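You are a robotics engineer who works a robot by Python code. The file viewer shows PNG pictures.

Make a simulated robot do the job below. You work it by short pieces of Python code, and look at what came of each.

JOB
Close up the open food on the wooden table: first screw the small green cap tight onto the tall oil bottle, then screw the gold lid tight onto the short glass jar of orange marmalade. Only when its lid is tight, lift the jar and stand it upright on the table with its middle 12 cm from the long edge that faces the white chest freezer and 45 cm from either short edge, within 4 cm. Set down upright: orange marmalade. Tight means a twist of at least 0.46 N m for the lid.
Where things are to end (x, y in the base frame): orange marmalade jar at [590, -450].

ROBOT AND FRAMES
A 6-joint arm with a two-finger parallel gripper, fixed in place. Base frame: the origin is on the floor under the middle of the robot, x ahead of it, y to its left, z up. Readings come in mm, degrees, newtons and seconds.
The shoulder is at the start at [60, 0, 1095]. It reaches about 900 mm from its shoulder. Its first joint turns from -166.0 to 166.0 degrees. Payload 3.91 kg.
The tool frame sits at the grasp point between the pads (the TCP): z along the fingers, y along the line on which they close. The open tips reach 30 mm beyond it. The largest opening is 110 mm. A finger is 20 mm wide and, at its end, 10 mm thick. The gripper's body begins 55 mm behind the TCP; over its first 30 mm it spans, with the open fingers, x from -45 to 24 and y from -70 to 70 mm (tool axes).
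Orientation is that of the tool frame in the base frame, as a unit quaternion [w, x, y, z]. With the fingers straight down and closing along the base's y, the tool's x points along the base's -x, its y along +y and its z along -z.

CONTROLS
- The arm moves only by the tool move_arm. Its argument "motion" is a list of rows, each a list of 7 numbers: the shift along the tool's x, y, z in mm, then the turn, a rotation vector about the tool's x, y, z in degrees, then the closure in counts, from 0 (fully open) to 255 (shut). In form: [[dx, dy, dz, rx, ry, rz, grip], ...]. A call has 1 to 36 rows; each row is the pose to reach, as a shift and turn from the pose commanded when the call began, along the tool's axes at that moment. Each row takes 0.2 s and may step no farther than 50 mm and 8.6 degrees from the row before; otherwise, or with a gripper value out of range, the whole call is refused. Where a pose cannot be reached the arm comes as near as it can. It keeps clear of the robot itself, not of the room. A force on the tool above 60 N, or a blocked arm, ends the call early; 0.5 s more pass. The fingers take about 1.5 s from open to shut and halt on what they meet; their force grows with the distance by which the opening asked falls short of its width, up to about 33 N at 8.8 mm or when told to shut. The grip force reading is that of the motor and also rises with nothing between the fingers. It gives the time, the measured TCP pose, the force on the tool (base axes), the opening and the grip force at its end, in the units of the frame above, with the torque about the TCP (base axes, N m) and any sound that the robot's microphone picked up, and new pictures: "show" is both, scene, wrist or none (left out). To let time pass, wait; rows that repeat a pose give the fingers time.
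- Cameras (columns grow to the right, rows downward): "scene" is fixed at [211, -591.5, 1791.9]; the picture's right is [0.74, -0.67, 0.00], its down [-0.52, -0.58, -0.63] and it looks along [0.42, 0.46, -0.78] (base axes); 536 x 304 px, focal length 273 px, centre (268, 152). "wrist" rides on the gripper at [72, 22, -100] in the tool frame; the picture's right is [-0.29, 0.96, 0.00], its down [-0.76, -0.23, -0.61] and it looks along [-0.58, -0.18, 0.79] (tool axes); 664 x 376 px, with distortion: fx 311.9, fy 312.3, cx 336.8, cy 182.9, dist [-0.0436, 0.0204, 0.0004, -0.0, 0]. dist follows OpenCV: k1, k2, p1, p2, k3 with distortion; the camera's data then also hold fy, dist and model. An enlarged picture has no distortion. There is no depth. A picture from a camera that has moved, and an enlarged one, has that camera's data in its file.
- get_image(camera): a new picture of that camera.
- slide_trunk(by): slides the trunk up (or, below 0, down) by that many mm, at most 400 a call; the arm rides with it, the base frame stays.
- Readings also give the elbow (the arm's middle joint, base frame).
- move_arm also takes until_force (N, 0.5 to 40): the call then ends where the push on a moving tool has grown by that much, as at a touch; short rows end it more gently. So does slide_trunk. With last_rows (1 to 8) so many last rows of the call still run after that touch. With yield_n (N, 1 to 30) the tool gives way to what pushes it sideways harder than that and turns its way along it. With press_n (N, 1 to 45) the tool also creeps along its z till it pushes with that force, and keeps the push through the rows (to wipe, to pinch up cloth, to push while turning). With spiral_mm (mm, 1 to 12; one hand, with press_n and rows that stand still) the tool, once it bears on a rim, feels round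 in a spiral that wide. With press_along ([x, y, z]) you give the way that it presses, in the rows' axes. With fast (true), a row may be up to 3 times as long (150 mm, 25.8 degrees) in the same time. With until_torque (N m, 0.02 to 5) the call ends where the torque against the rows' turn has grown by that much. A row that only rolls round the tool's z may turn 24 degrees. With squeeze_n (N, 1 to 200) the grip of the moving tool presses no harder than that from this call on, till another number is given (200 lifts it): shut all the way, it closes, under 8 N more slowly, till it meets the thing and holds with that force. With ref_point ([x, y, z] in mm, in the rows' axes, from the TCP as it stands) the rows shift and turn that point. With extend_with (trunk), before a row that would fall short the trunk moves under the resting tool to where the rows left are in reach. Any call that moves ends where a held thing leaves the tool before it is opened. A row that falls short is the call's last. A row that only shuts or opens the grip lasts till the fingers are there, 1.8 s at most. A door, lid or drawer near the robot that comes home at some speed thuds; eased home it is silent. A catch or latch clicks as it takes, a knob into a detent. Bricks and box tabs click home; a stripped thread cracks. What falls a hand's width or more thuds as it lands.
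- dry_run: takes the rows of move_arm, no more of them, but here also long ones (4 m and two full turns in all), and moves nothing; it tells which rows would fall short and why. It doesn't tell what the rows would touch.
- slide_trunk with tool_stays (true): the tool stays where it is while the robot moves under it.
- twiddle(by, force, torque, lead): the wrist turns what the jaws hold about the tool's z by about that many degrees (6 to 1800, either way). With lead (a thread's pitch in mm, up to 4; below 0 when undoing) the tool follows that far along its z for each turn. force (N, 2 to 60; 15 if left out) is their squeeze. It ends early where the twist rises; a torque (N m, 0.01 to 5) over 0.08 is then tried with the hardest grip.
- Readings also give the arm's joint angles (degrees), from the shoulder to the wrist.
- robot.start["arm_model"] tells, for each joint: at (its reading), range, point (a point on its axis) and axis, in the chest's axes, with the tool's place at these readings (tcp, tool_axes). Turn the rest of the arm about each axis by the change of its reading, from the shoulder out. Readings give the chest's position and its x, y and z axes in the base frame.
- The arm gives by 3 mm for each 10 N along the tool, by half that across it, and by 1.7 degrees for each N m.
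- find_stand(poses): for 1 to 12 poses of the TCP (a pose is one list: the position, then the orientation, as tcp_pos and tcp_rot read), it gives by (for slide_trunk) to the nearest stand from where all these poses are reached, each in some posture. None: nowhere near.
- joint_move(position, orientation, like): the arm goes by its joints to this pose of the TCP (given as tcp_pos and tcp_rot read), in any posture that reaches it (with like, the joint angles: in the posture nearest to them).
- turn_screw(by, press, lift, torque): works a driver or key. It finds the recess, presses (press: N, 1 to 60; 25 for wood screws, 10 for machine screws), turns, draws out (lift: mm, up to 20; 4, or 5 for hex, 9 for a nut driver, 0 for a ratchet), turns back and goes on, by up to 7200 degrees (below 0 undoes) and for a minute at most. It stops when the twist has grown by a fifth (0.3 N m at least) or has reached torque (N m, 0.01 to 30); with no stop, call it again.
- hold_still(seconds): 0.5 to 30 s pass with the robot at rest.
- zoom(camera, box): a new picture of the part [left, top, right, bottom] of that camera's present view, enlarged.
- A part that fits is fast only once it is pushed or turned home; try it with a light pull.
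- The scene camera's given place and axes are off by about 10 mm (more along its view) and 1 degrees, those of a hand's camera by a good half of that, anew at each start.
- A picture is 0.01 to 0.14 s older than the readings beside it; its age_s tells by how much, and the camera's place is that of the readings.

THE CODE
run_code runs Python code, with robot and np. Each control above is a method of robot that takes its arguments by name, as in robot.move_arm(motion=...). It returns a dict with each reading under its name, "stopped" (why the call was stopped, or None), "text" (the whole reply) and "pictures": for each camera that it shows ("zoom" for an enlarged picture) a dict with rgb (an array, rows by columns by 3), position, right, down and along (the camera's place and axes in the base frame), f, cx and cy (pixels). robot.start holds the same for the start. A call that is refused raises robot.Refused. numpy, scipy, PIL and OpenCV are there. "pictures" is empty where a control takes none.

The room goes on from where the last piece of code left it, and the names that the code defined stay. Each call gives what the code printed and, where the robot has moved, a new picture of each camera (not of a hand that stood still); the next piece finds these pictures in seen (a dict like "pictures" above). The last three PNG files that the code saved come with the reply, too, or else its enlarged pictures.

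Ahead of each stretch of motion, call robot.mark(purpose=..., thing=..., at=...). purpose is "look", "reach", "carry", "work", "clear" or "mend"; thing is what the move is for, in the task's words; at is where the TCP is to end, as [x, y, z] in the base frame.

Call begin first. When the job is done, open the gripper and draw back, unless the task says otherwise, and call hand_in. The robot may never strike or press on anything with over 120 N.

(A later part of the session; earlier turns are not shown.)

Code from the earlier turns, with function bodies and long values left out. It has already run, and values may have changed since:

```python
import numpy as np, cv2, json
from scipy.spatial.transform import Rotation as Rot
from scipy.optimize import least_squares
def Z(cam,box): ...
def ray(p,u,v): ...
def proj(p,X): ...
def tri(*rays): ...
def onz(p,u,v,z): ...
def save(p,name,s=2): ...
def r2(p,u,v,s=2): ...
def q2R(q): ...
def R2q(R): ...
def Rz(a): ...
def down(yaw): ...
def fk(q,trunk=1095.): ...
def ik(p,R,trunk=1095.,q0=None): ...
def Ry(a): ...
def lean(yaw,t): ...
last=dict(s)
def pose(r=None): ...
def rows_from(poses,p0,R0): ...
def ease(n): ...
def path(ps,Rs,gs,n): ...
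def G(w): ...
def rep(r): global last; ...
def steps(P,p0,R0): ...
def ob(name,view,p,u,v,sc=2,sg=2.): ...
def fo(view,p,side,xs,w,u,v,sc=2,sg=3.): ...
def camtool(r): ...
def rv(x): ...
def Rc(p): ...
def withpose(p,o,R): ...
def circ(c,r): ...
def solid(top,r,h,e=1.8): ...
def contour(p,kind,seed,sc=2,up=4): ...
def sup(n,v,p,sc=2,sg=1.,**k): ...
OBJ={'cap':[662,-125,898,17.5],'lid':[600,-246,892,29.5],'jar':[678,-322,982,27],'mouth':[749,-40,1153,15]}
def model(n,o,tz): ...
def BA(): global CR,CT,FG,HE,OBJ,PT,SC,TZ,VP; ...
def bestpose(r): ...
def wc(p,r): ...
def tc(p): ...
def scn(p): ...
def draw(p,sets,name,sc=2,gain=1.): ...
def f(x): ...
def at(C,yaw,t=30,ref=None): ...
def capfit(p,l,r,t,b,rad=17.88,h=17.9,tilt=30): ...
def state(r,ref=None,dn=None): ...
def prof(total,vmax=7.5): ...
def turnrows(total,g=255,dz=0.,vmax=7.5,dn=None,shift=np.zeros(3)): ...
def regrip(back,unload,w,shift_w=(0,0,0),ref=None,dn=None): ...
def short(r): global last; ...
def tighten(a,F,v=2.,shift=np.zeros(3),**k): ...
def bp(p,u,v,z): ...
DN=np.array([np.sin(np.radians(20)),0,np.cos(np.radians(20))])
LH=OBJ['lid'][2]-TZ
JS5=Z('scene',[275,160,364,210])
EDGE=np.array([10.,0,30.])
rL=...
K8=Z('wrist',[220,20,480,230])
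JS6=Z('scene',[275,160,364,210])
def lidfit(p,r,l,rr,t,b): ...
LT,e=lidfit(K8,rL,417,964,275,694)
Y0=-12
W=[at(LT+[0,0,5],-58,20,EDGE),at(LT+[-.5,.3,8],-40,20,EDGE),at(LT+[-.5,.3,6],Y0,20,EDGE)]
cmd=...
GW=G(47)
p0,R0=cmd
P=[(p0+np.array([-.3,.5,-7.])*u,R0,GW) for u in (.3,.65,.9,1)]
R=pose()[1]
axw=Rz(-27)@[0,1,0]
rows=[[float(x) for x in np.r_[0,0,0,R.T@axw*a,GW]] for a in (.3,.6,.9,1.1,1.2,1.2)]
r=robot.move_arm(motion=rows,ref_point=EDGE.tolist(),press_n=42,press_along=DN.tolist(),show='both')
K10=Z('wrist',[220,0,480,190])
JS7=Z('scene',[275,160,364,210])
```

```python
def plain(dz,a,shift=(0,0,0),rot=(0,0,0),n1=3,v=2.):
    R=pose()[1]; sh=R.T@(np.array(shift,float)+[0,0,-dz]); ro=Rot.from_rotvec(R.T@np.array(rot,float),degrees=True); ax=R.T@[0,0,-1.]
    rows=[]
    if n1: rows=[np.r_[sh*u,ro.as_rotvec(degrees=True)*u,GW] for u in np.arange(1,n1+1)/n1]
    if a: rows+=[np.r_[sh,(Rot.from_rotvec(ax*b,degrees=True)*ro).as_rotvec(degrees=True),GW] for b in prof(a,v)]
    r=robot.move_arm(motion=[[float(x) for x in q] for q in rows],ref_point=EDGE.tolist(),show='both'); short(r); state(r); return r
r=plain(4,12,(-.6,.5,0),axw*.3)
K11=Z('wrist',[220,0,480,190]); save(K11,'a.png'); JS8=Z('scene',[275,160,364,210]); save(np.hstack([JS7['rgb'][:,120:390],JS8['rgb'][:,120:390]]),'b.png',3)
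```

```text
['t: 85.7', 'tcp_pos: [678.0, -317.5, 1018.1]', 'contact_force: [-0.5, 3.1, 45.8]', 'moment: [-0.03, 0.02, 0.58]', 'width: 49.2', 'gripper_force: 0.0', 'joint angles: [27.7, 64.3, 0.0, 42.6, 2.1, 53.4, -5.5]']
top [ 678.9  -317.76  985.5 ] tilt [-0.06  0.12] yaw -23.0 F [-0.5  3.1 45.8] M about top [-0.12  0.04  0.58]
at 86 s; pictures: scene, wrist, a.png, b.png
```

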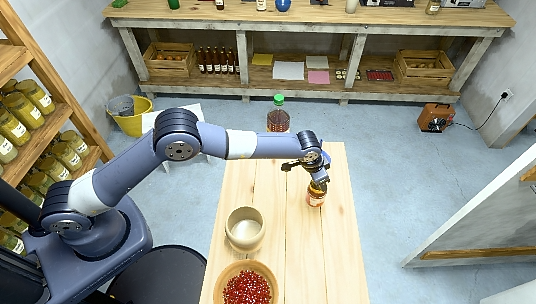

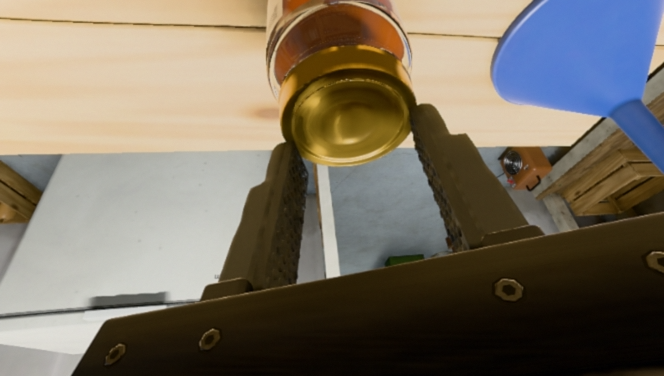

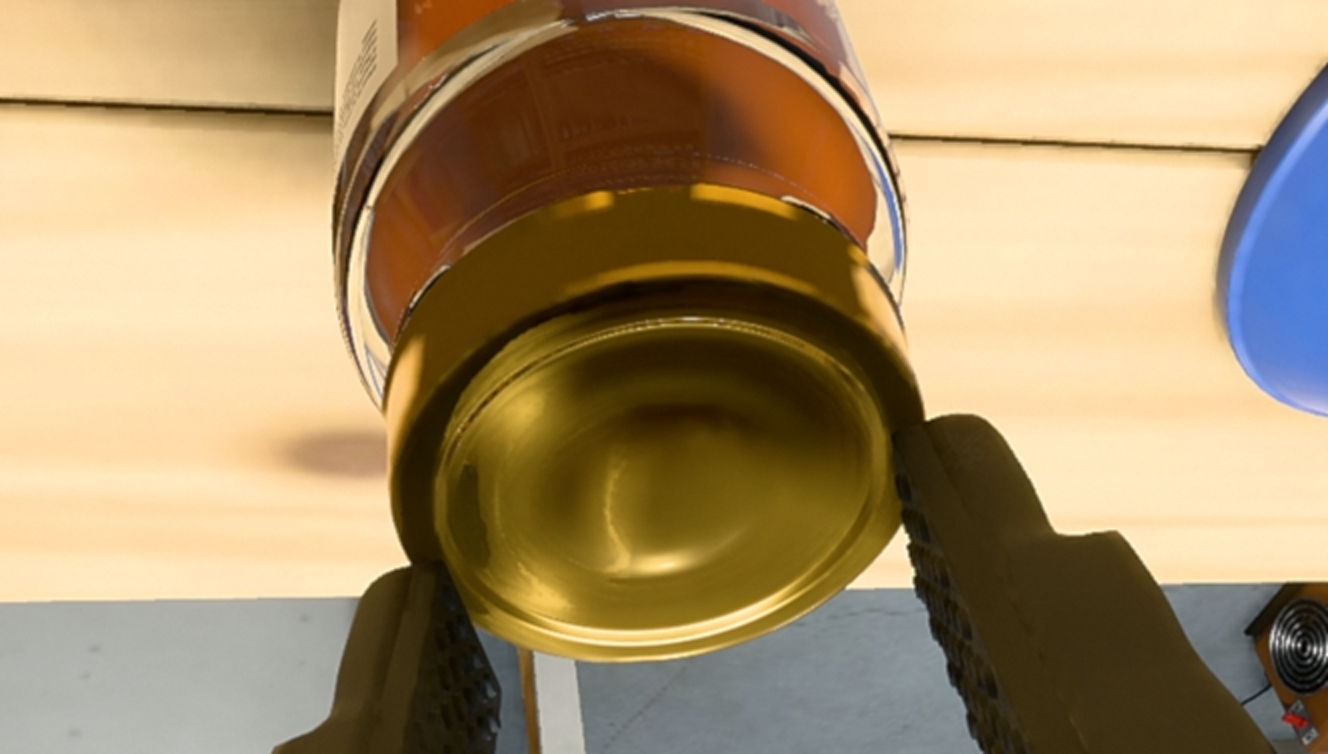

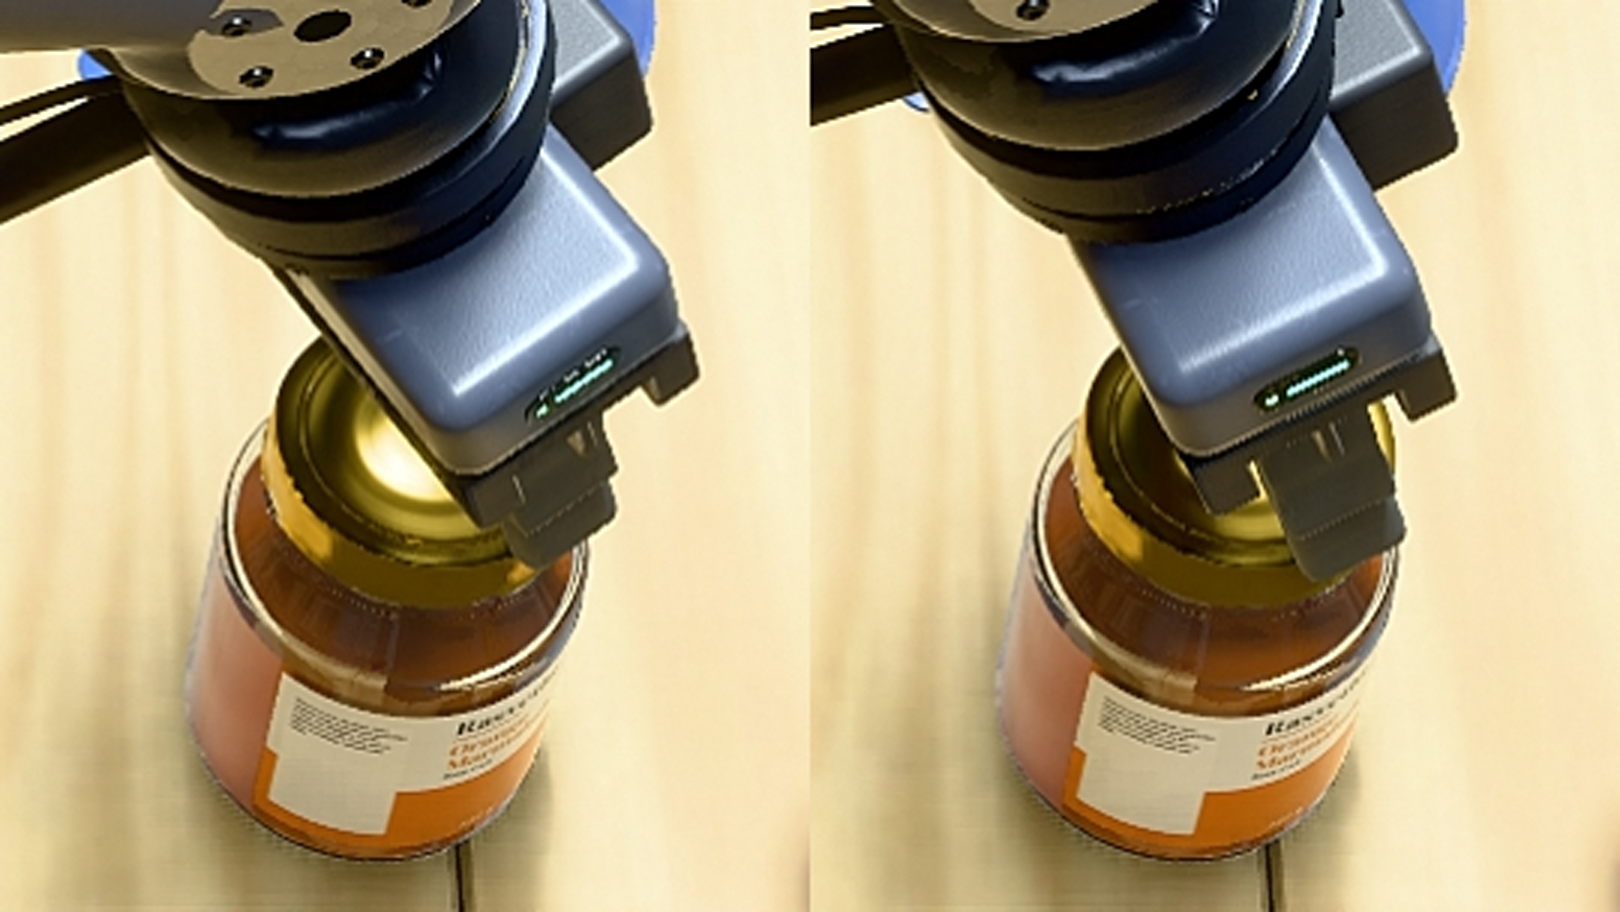

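```python
r=plain(3,6,(-.2,.6,0),axw*.2,n1=2)
K12=Z('wrist',[220,0,480,190]); save(K12,'a.png'); JS9=Z('scene',[275,160,364,210]); save(np.hstack([JS8['rgb'][:,120:390],JS9['rgb'][:,120:390]]),'b.png',3)
```

```text
['t: 87.3', 'tcp_pos: [678.6, -316.5, 1017.8]', 'contact_force: [-1.8, 0.2, 51.5]', 'moment: [-0.06, -0.01, 0.66]', 'width: 49.2', 'gripper_force: 0.0', 'joint angles: [26.9, 64.4, 0.0, 42.5, -0.9, 53.3, 2.5]']
top [ 679.38 -316.79  985.62] tilt [0.03 0.03] yaw -29.0 F [-1.8  0.2 51.5] M about top [-0.05 -0.03  0.66]
at 87 s; pictures: scene, wrist, a.png, b.png
```

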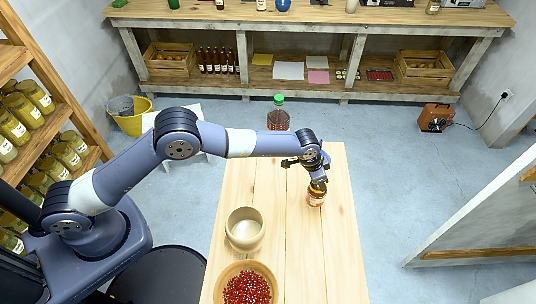

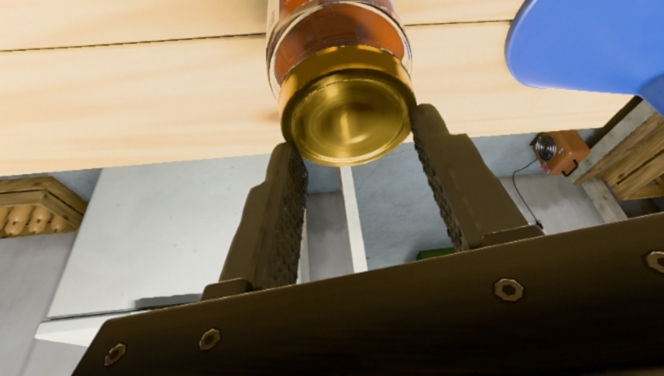

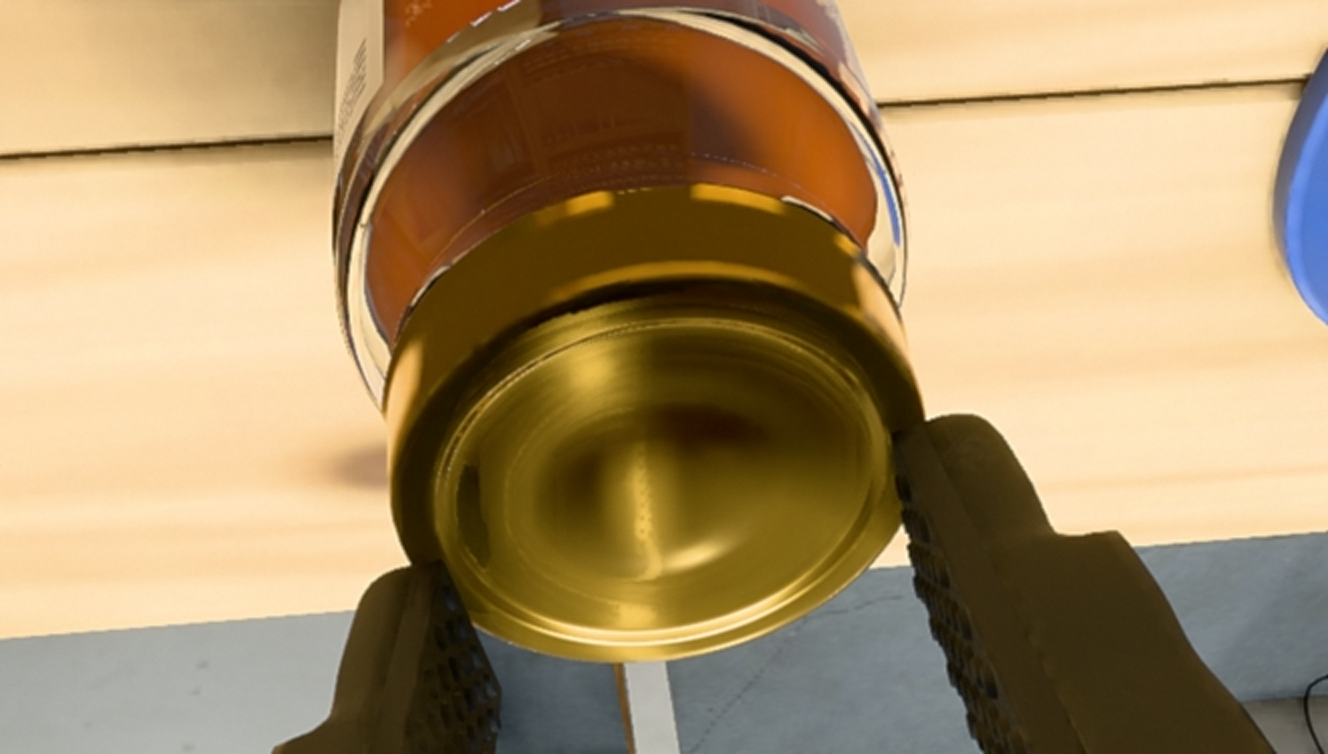

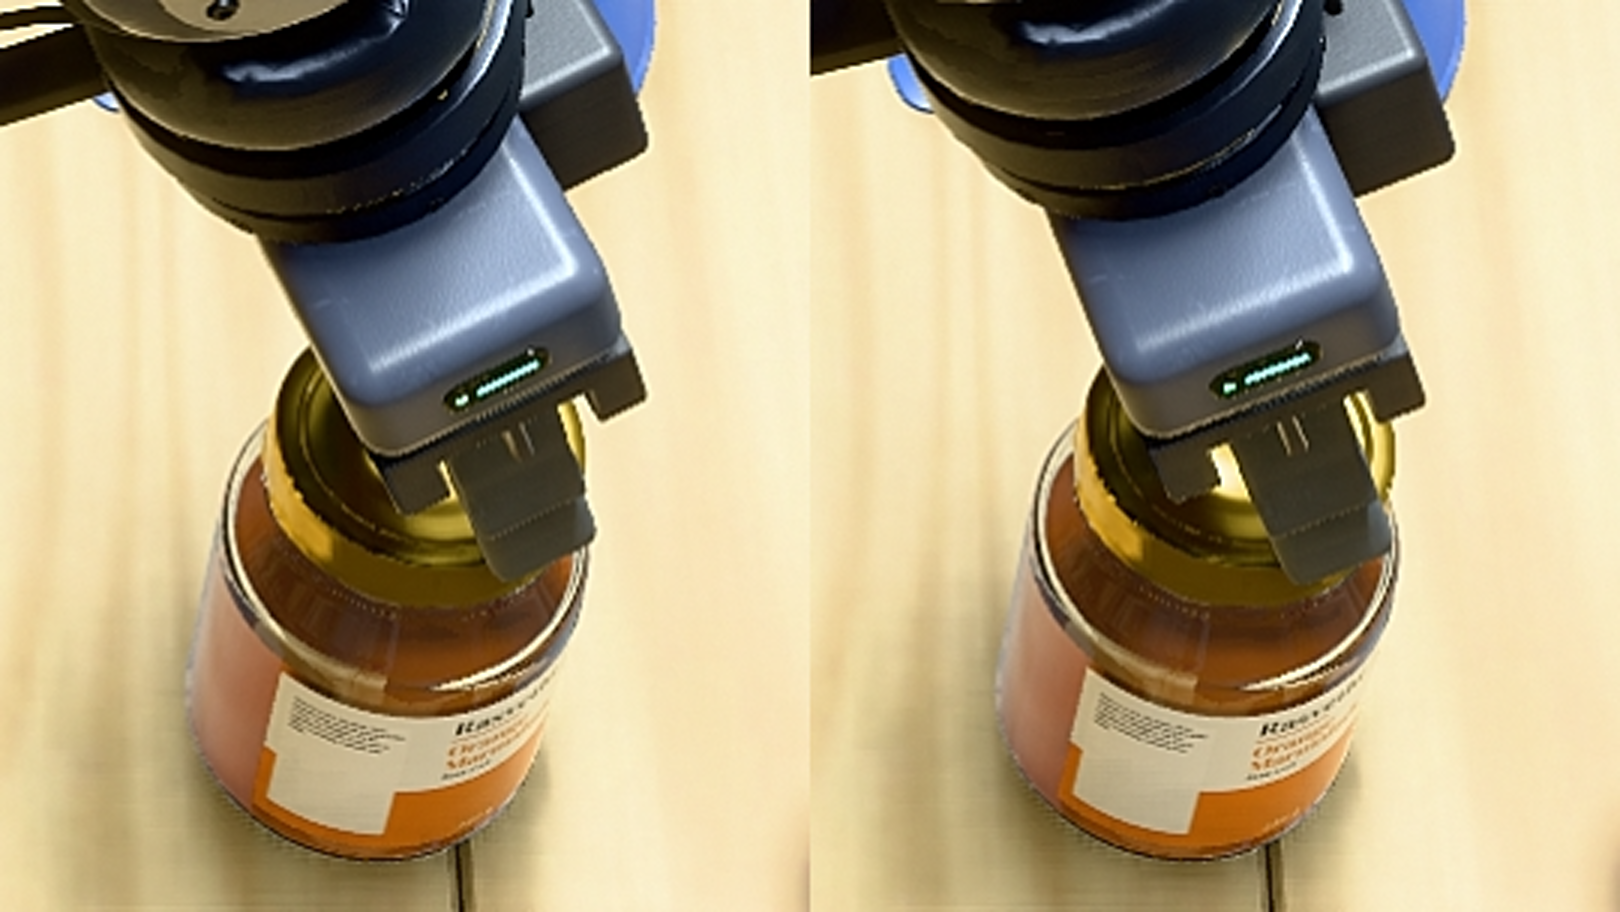

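```python
u=(PT['g1']-PT['c2'])[:2]; u/=np.linalg.norm(u); v=np.array([-u[1],u[0]]); d=np.array([590,-450])-PT['c2'][:2]; print('goal from long edge',d@u,'from short edge',d@v)
JC=np.array([680.0,-317.6]); YG=-29; RG=lean(YG,20)
gj=np.r_[JC,960.]-Rz(YG)@[4,0,0]
robot.mark(purpose='reach',thing='orange marmalade jar',at=gj.tolist())
R=pose()[1]
rows=[[float(x) for x in np.r_[R.T@np.array([.8,-.8,37])*e,R.T@(-axw*1.7+[0,0,1.1])*e,GW]] for e in ease(6)]
r=robot.move_arm(motion=rows,ref_point=EDGE.tolist(),show='wrist'); short(r); state(r); rN=r
K13=Z('wrist',[220,0,480,190]); LT2=np.r_[JC,985.6]
draw(wc(K13,r),[(circ(LT2-[0,0,LH],30.1),(255,0,0)),(circ(LT2-[0,0,.6],29.6),(255,0,0))],'a.png')
```

```text
goal from long edge 115.61144541174599 from short edge 449.80577248694397
['t: 88.7', 'tcp_pos: [679.0, -315.5, 1022.7]', 'contact_force: [-0.9, 0.9, 0.4]', 'moment: [0.02, -0.04, 0.0]', 'width: 49.2', 'gripper_force: 0.0', 'joint angles: [26.9, 63.1, 0.0, 43.6, -0.9, 53.6, 2.7]']
top [ 679.35 -315.97  990.67] tilt [-0.23  0.18] yaw -29.1 F [-0.9  0.9  0.4] M about top [-0.01 -0.07 -0.  ]
at 89 s; pictures: scene, wrist, a.png
```

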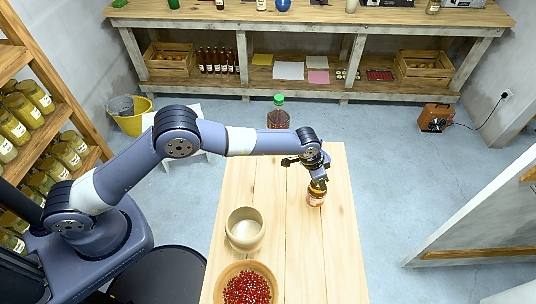

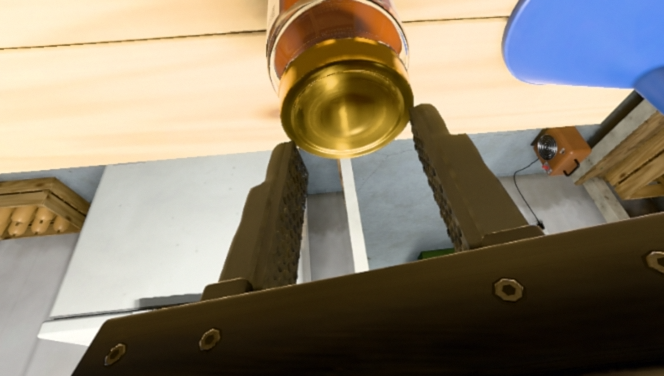

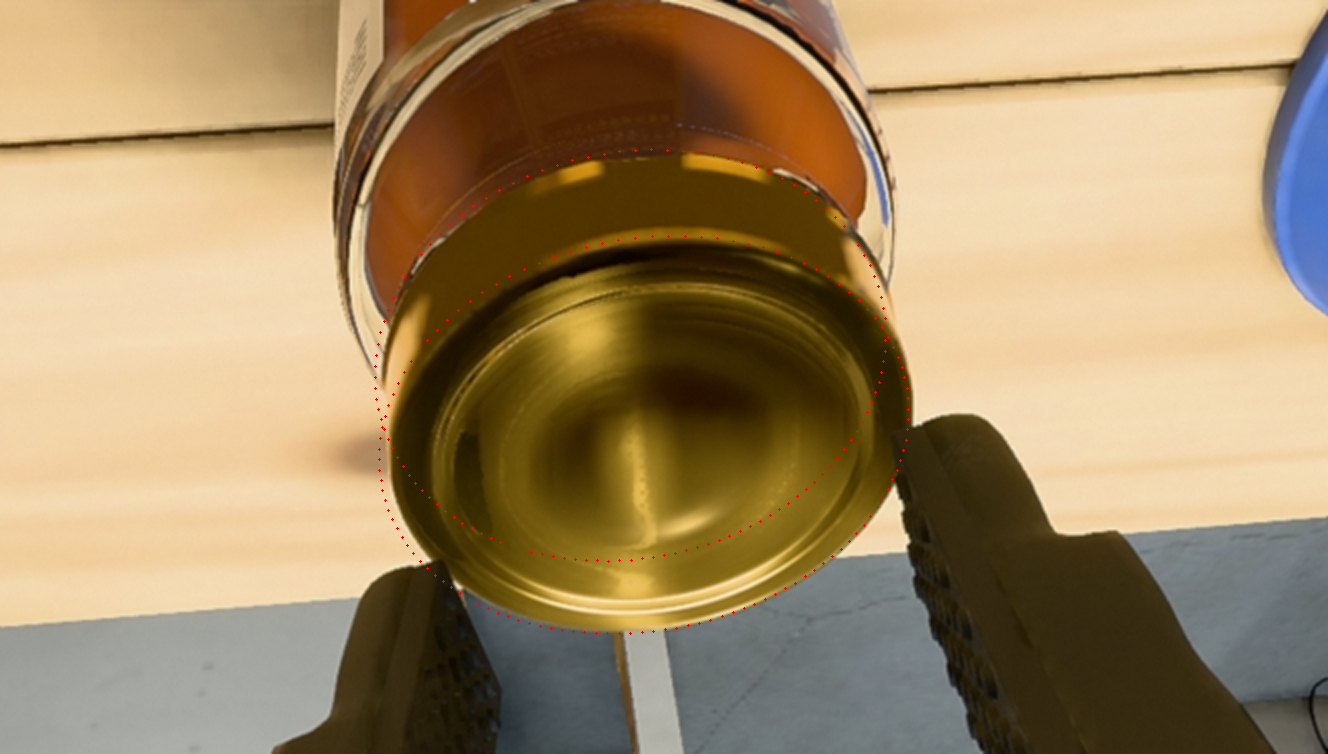

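```python
JC=np.array([680.4,-317.0]); gj=np.r_[JC,960.]-Rz(YG)@[4,0,0]
p0,R0=bestpose(last)
P=[(p0,R0,G(88))]+path([p0,gj],[R0,RG],[G(88)]*2,6)+[(gj,RG,255)]
r=robot.move_arm(motion=rows_from(P,p0,R0),show='both'); short(r); rO=r; cmd=(gj,RG); print(bestpose(r)[0],gj)
JS10=Z('scene',[275,160,364,210]); save(JS10,'b.png')
```

```text
['t: 92.1', 'tcp_pos: [677.4, -317.0, 959.7]', 'contact_force: [1.6, 0.1, -0.4]', 'moment: [-0.01, -0.03, 0.0]', 'width: 69.2', 'gripper_force: 33.1', 'joint angles: [27.0, 67.9, 0.0, 45.8, -1.2, 46.3, 2.8]']
[ 677.45 -316.16  959.44] [ 676.9  -315.06  960.  ]
at 92 s; pictures: scene, wrist, b.png
```

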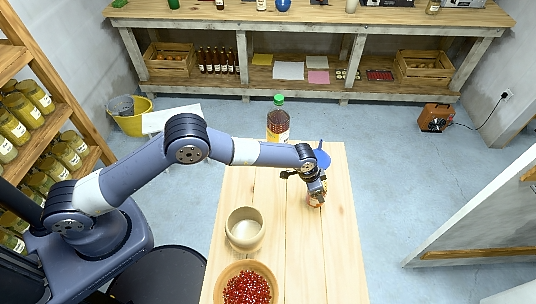

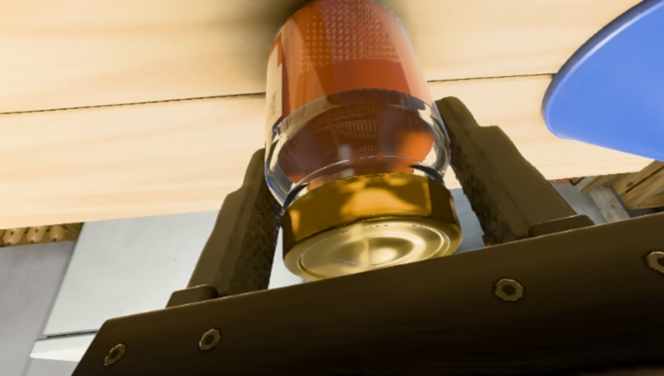

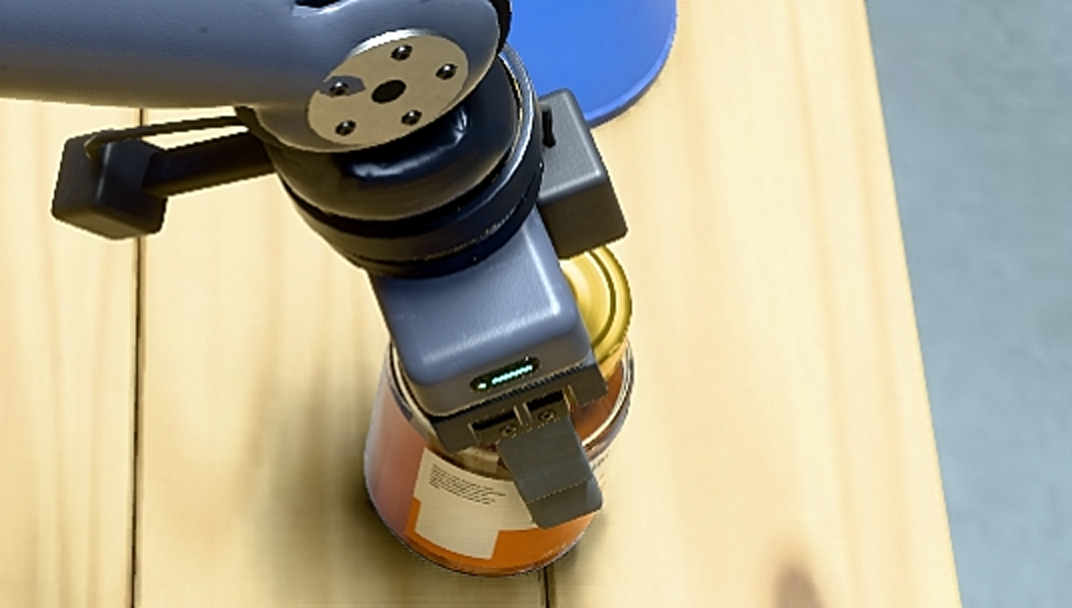

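```python
YP=-38; RP=lean(YP,20); gp=np.array([589.3,-449.3,960.])-Rz(YP)@[3.5,0,0]
robot.mark(purpose='carry',thing='orange marmalade jar',at=gp.tolist())
p0,R0=cmd
mid=lambda u,h: p0+(gp-p0)*u+[0,0,h]
P=path([p0,mid(.04,42),mid(.5,62),mid(.96,42),mid(1,9)],[R0,lean(-30,20),lean(-33.5,20),lean(-37,20),RP],[255]*5,14); print(steps(P,p0,R0))
r=robot.move_arm(motion=rows_from(P,p0,R0),show='wrist'); short(r)
if r['stopped'] is None and abs(r['width']-69.2)<1.5:
    p0,R0=mid(1,9),RP
    r=robot.move_arm(motion=rows_from([(p0-[0,0,2*i],R0,255) for i in range(1,8)],p0,R0),until_force=4,show='both'); short(r); print(bestpose(r)[0])
JS11=Z('scene',[270,195,370,255]); save(JS11,'b.png')
```

```text
(np.float64(28.4), np.float64(1.1))
['t: 95.9', 'tcp_pos: [586.3, -448.4, 969.2]', 'contact_force: [0.0, -0.5, -3.7]', 'moment: [0.0, 0.02, 0.03]', 'width: 69.2', 'gripper_force: 33.1', 'joint angles: [40.7, 66.5, 0.0, 46.5, 1.1, 47.0, -3.5]']
['t: 98.1', 'tcp_pos: [586.3, -447.5, 959.0]', 'contact_force: [-0.8, 0.3, -2.3]', 'moment: [0.0, 0.0, 0.0]', 'width: 69.2', 'gripper_force: 32.8', 'joint angles: [40.7, 67.6, 0.0, 46.4, 1.1, 46.0, -3.5]', "stopped in row 7: the force on the tool changed by as much as was asked; the commanded pose now lies on the row's line, as far along as the tool got"]
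[ 586.15 -448.11  958.98]
at 98 s; pictures: scene, wrist, b.png
```

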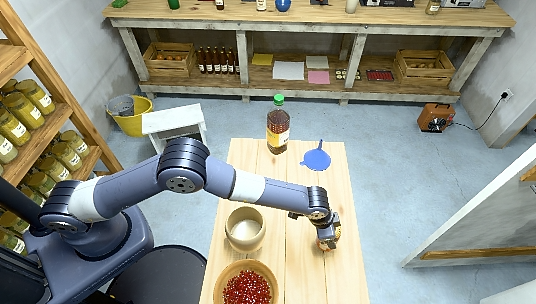

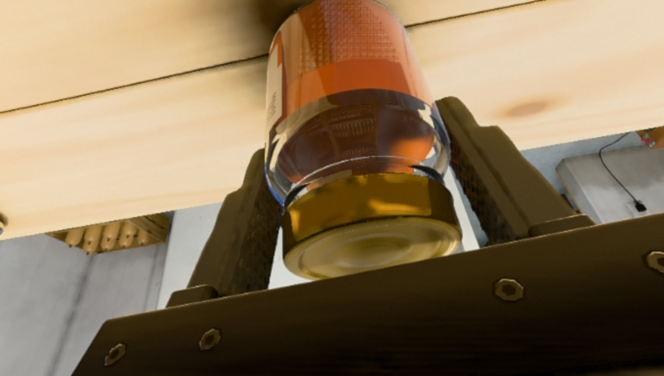

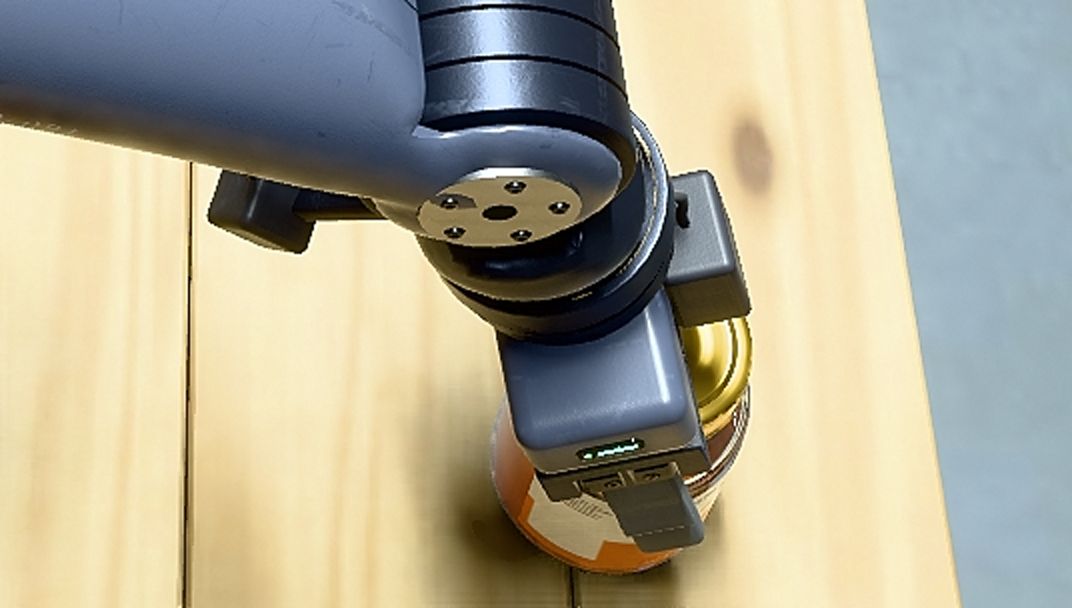

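```python
p0,R0=bestpose(last); tgt=p0-R0[:,2]*160
robot.mark(purpose='clear',thing='orange marmalade jar',at=tgt.tolist())
P=[(p0,R0,G(92))]+path([p0,tgt],[R0,R0],[G(92),0],8)
r=robot.move_arm(motion=rows_from(P,p0,R0),show='both'); short(r); rZ=r
E_1=Z('scene',[280,205,369,255]); E_2=Z('scene',[250,90,310,160]); E_3=Z('wrist',[240,0,440,113])
print((proj(scn(E_1),[590,-450,985.5])+.5)*2-.5)
draw(scn(E_1),[(circ([590,-450,985],29.6),(255,0,0))],'a.png'); save(E_2,'b.png',3); draw(wc(E_3,r),[(circ([590,-450,985],29.6),(255,0,0))],'c.png')
```

```text
['t: 101.2', 'tcp_pos: [542.3, -415.0, 1110.9]', 'contact_force: [-0.3, -0.6, -0.7]', 'moment: [0.03, 0.0, -0.02]', 'width: 110.1', 'gripper_force: 0.1', 'joint angles: [41.0, 47.4, 0.0, 57.6, 1.0, 54.7, -3.6]']
[[619.58 278.22]]
at 101 s; pictures: scene, wrist, a.png, b.png, c.png
```

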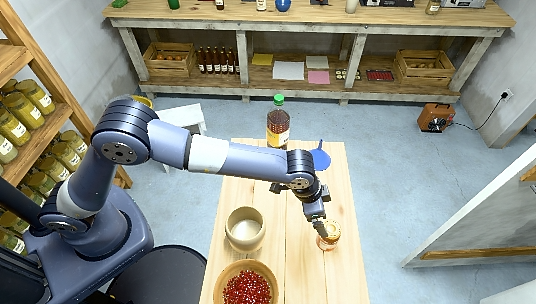

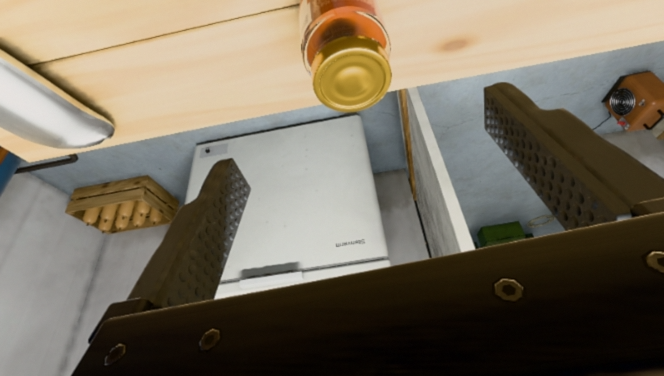

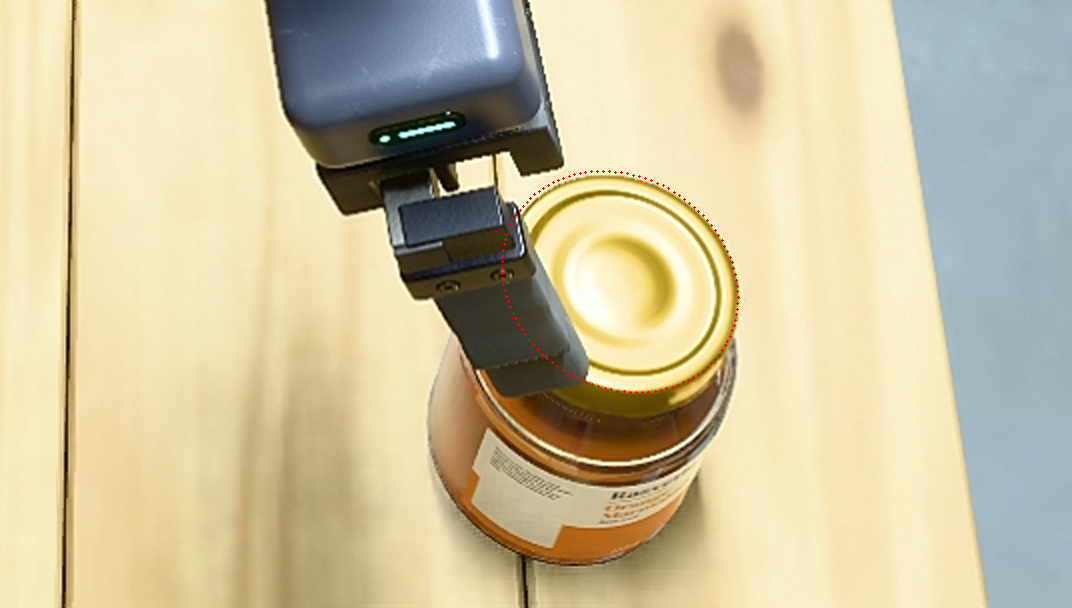

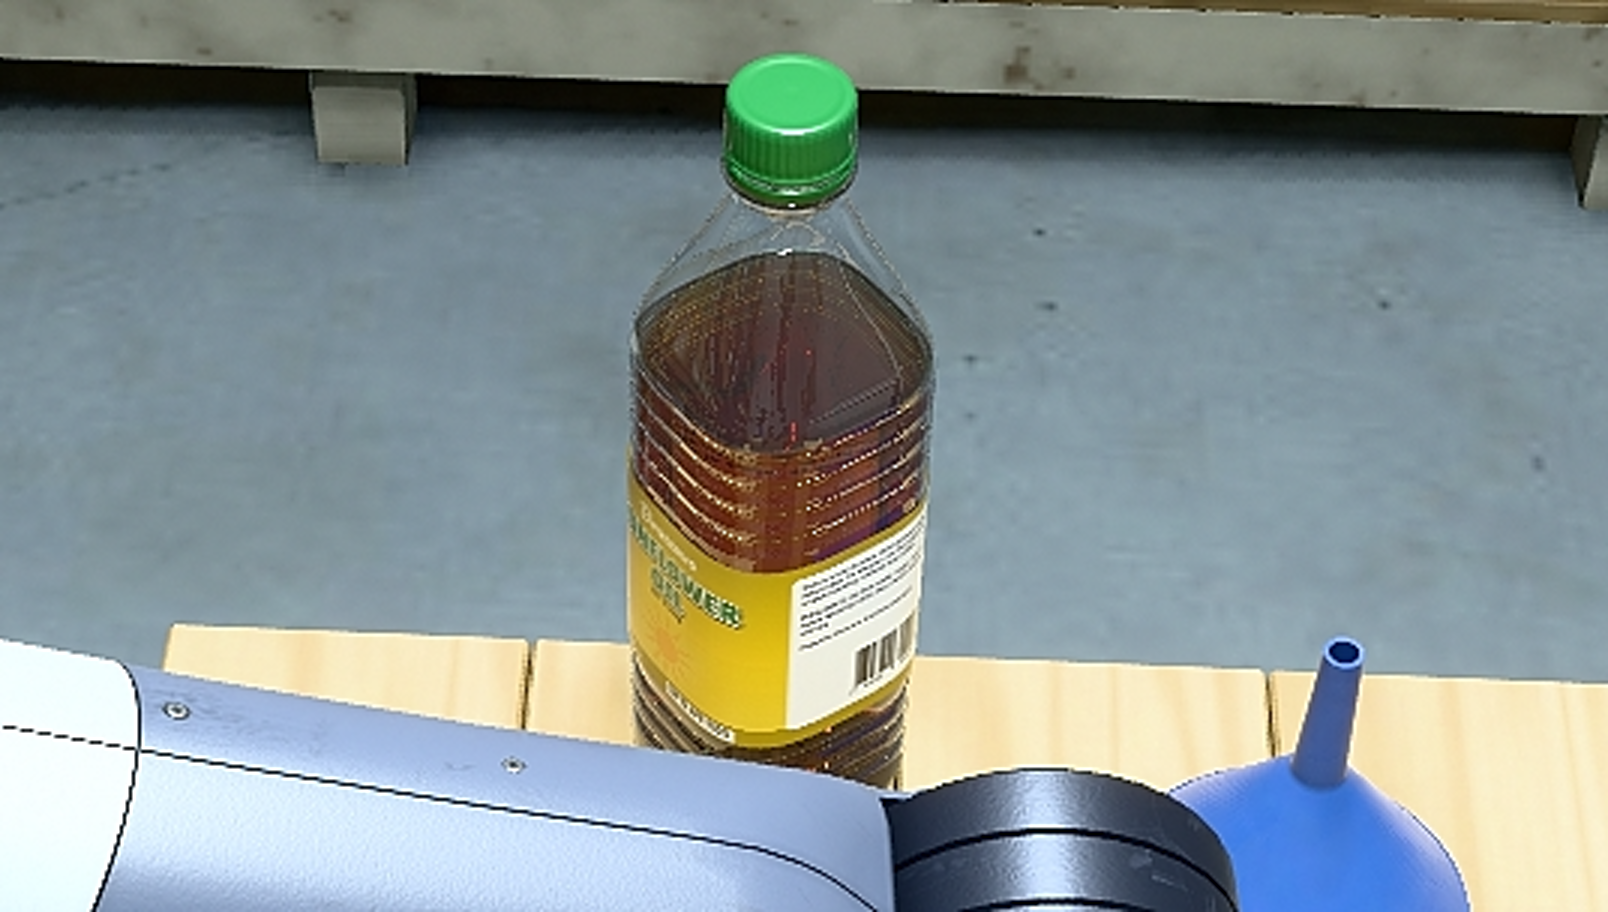

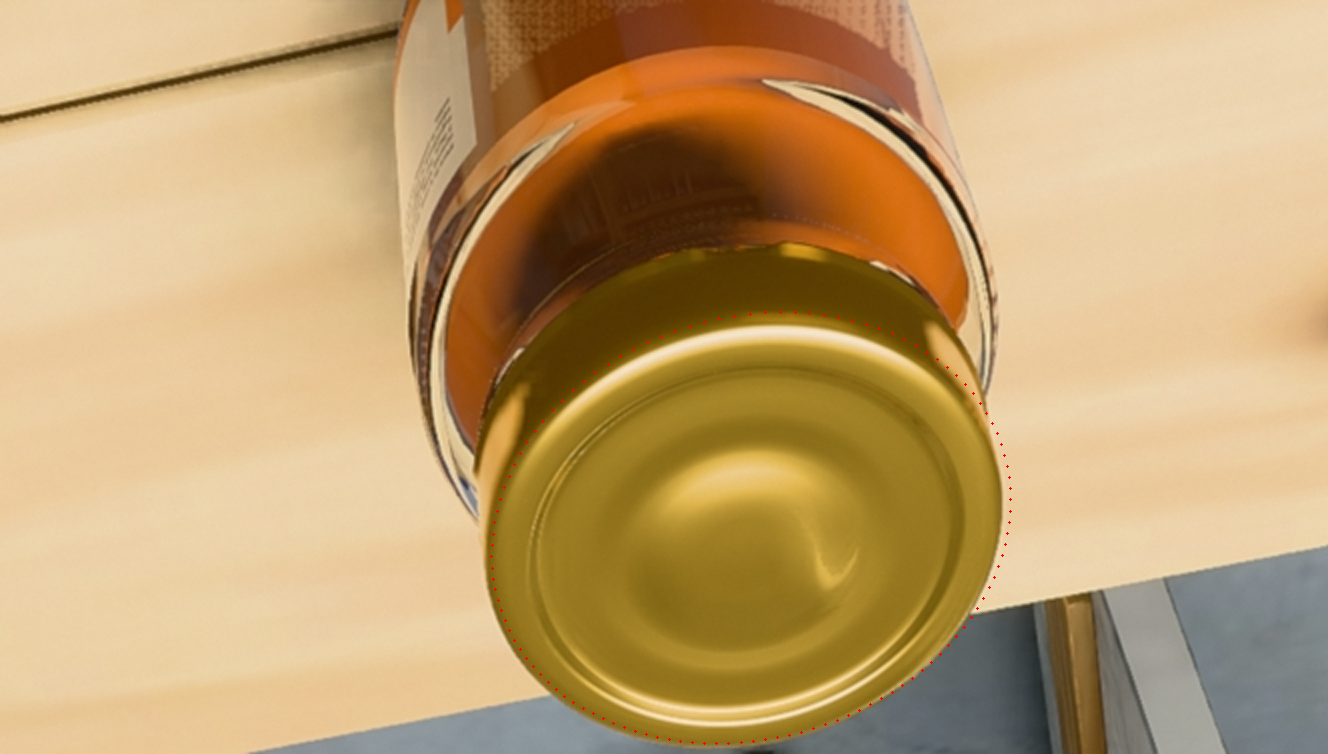

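Request:
hand_in()

```text
Handed in.
```

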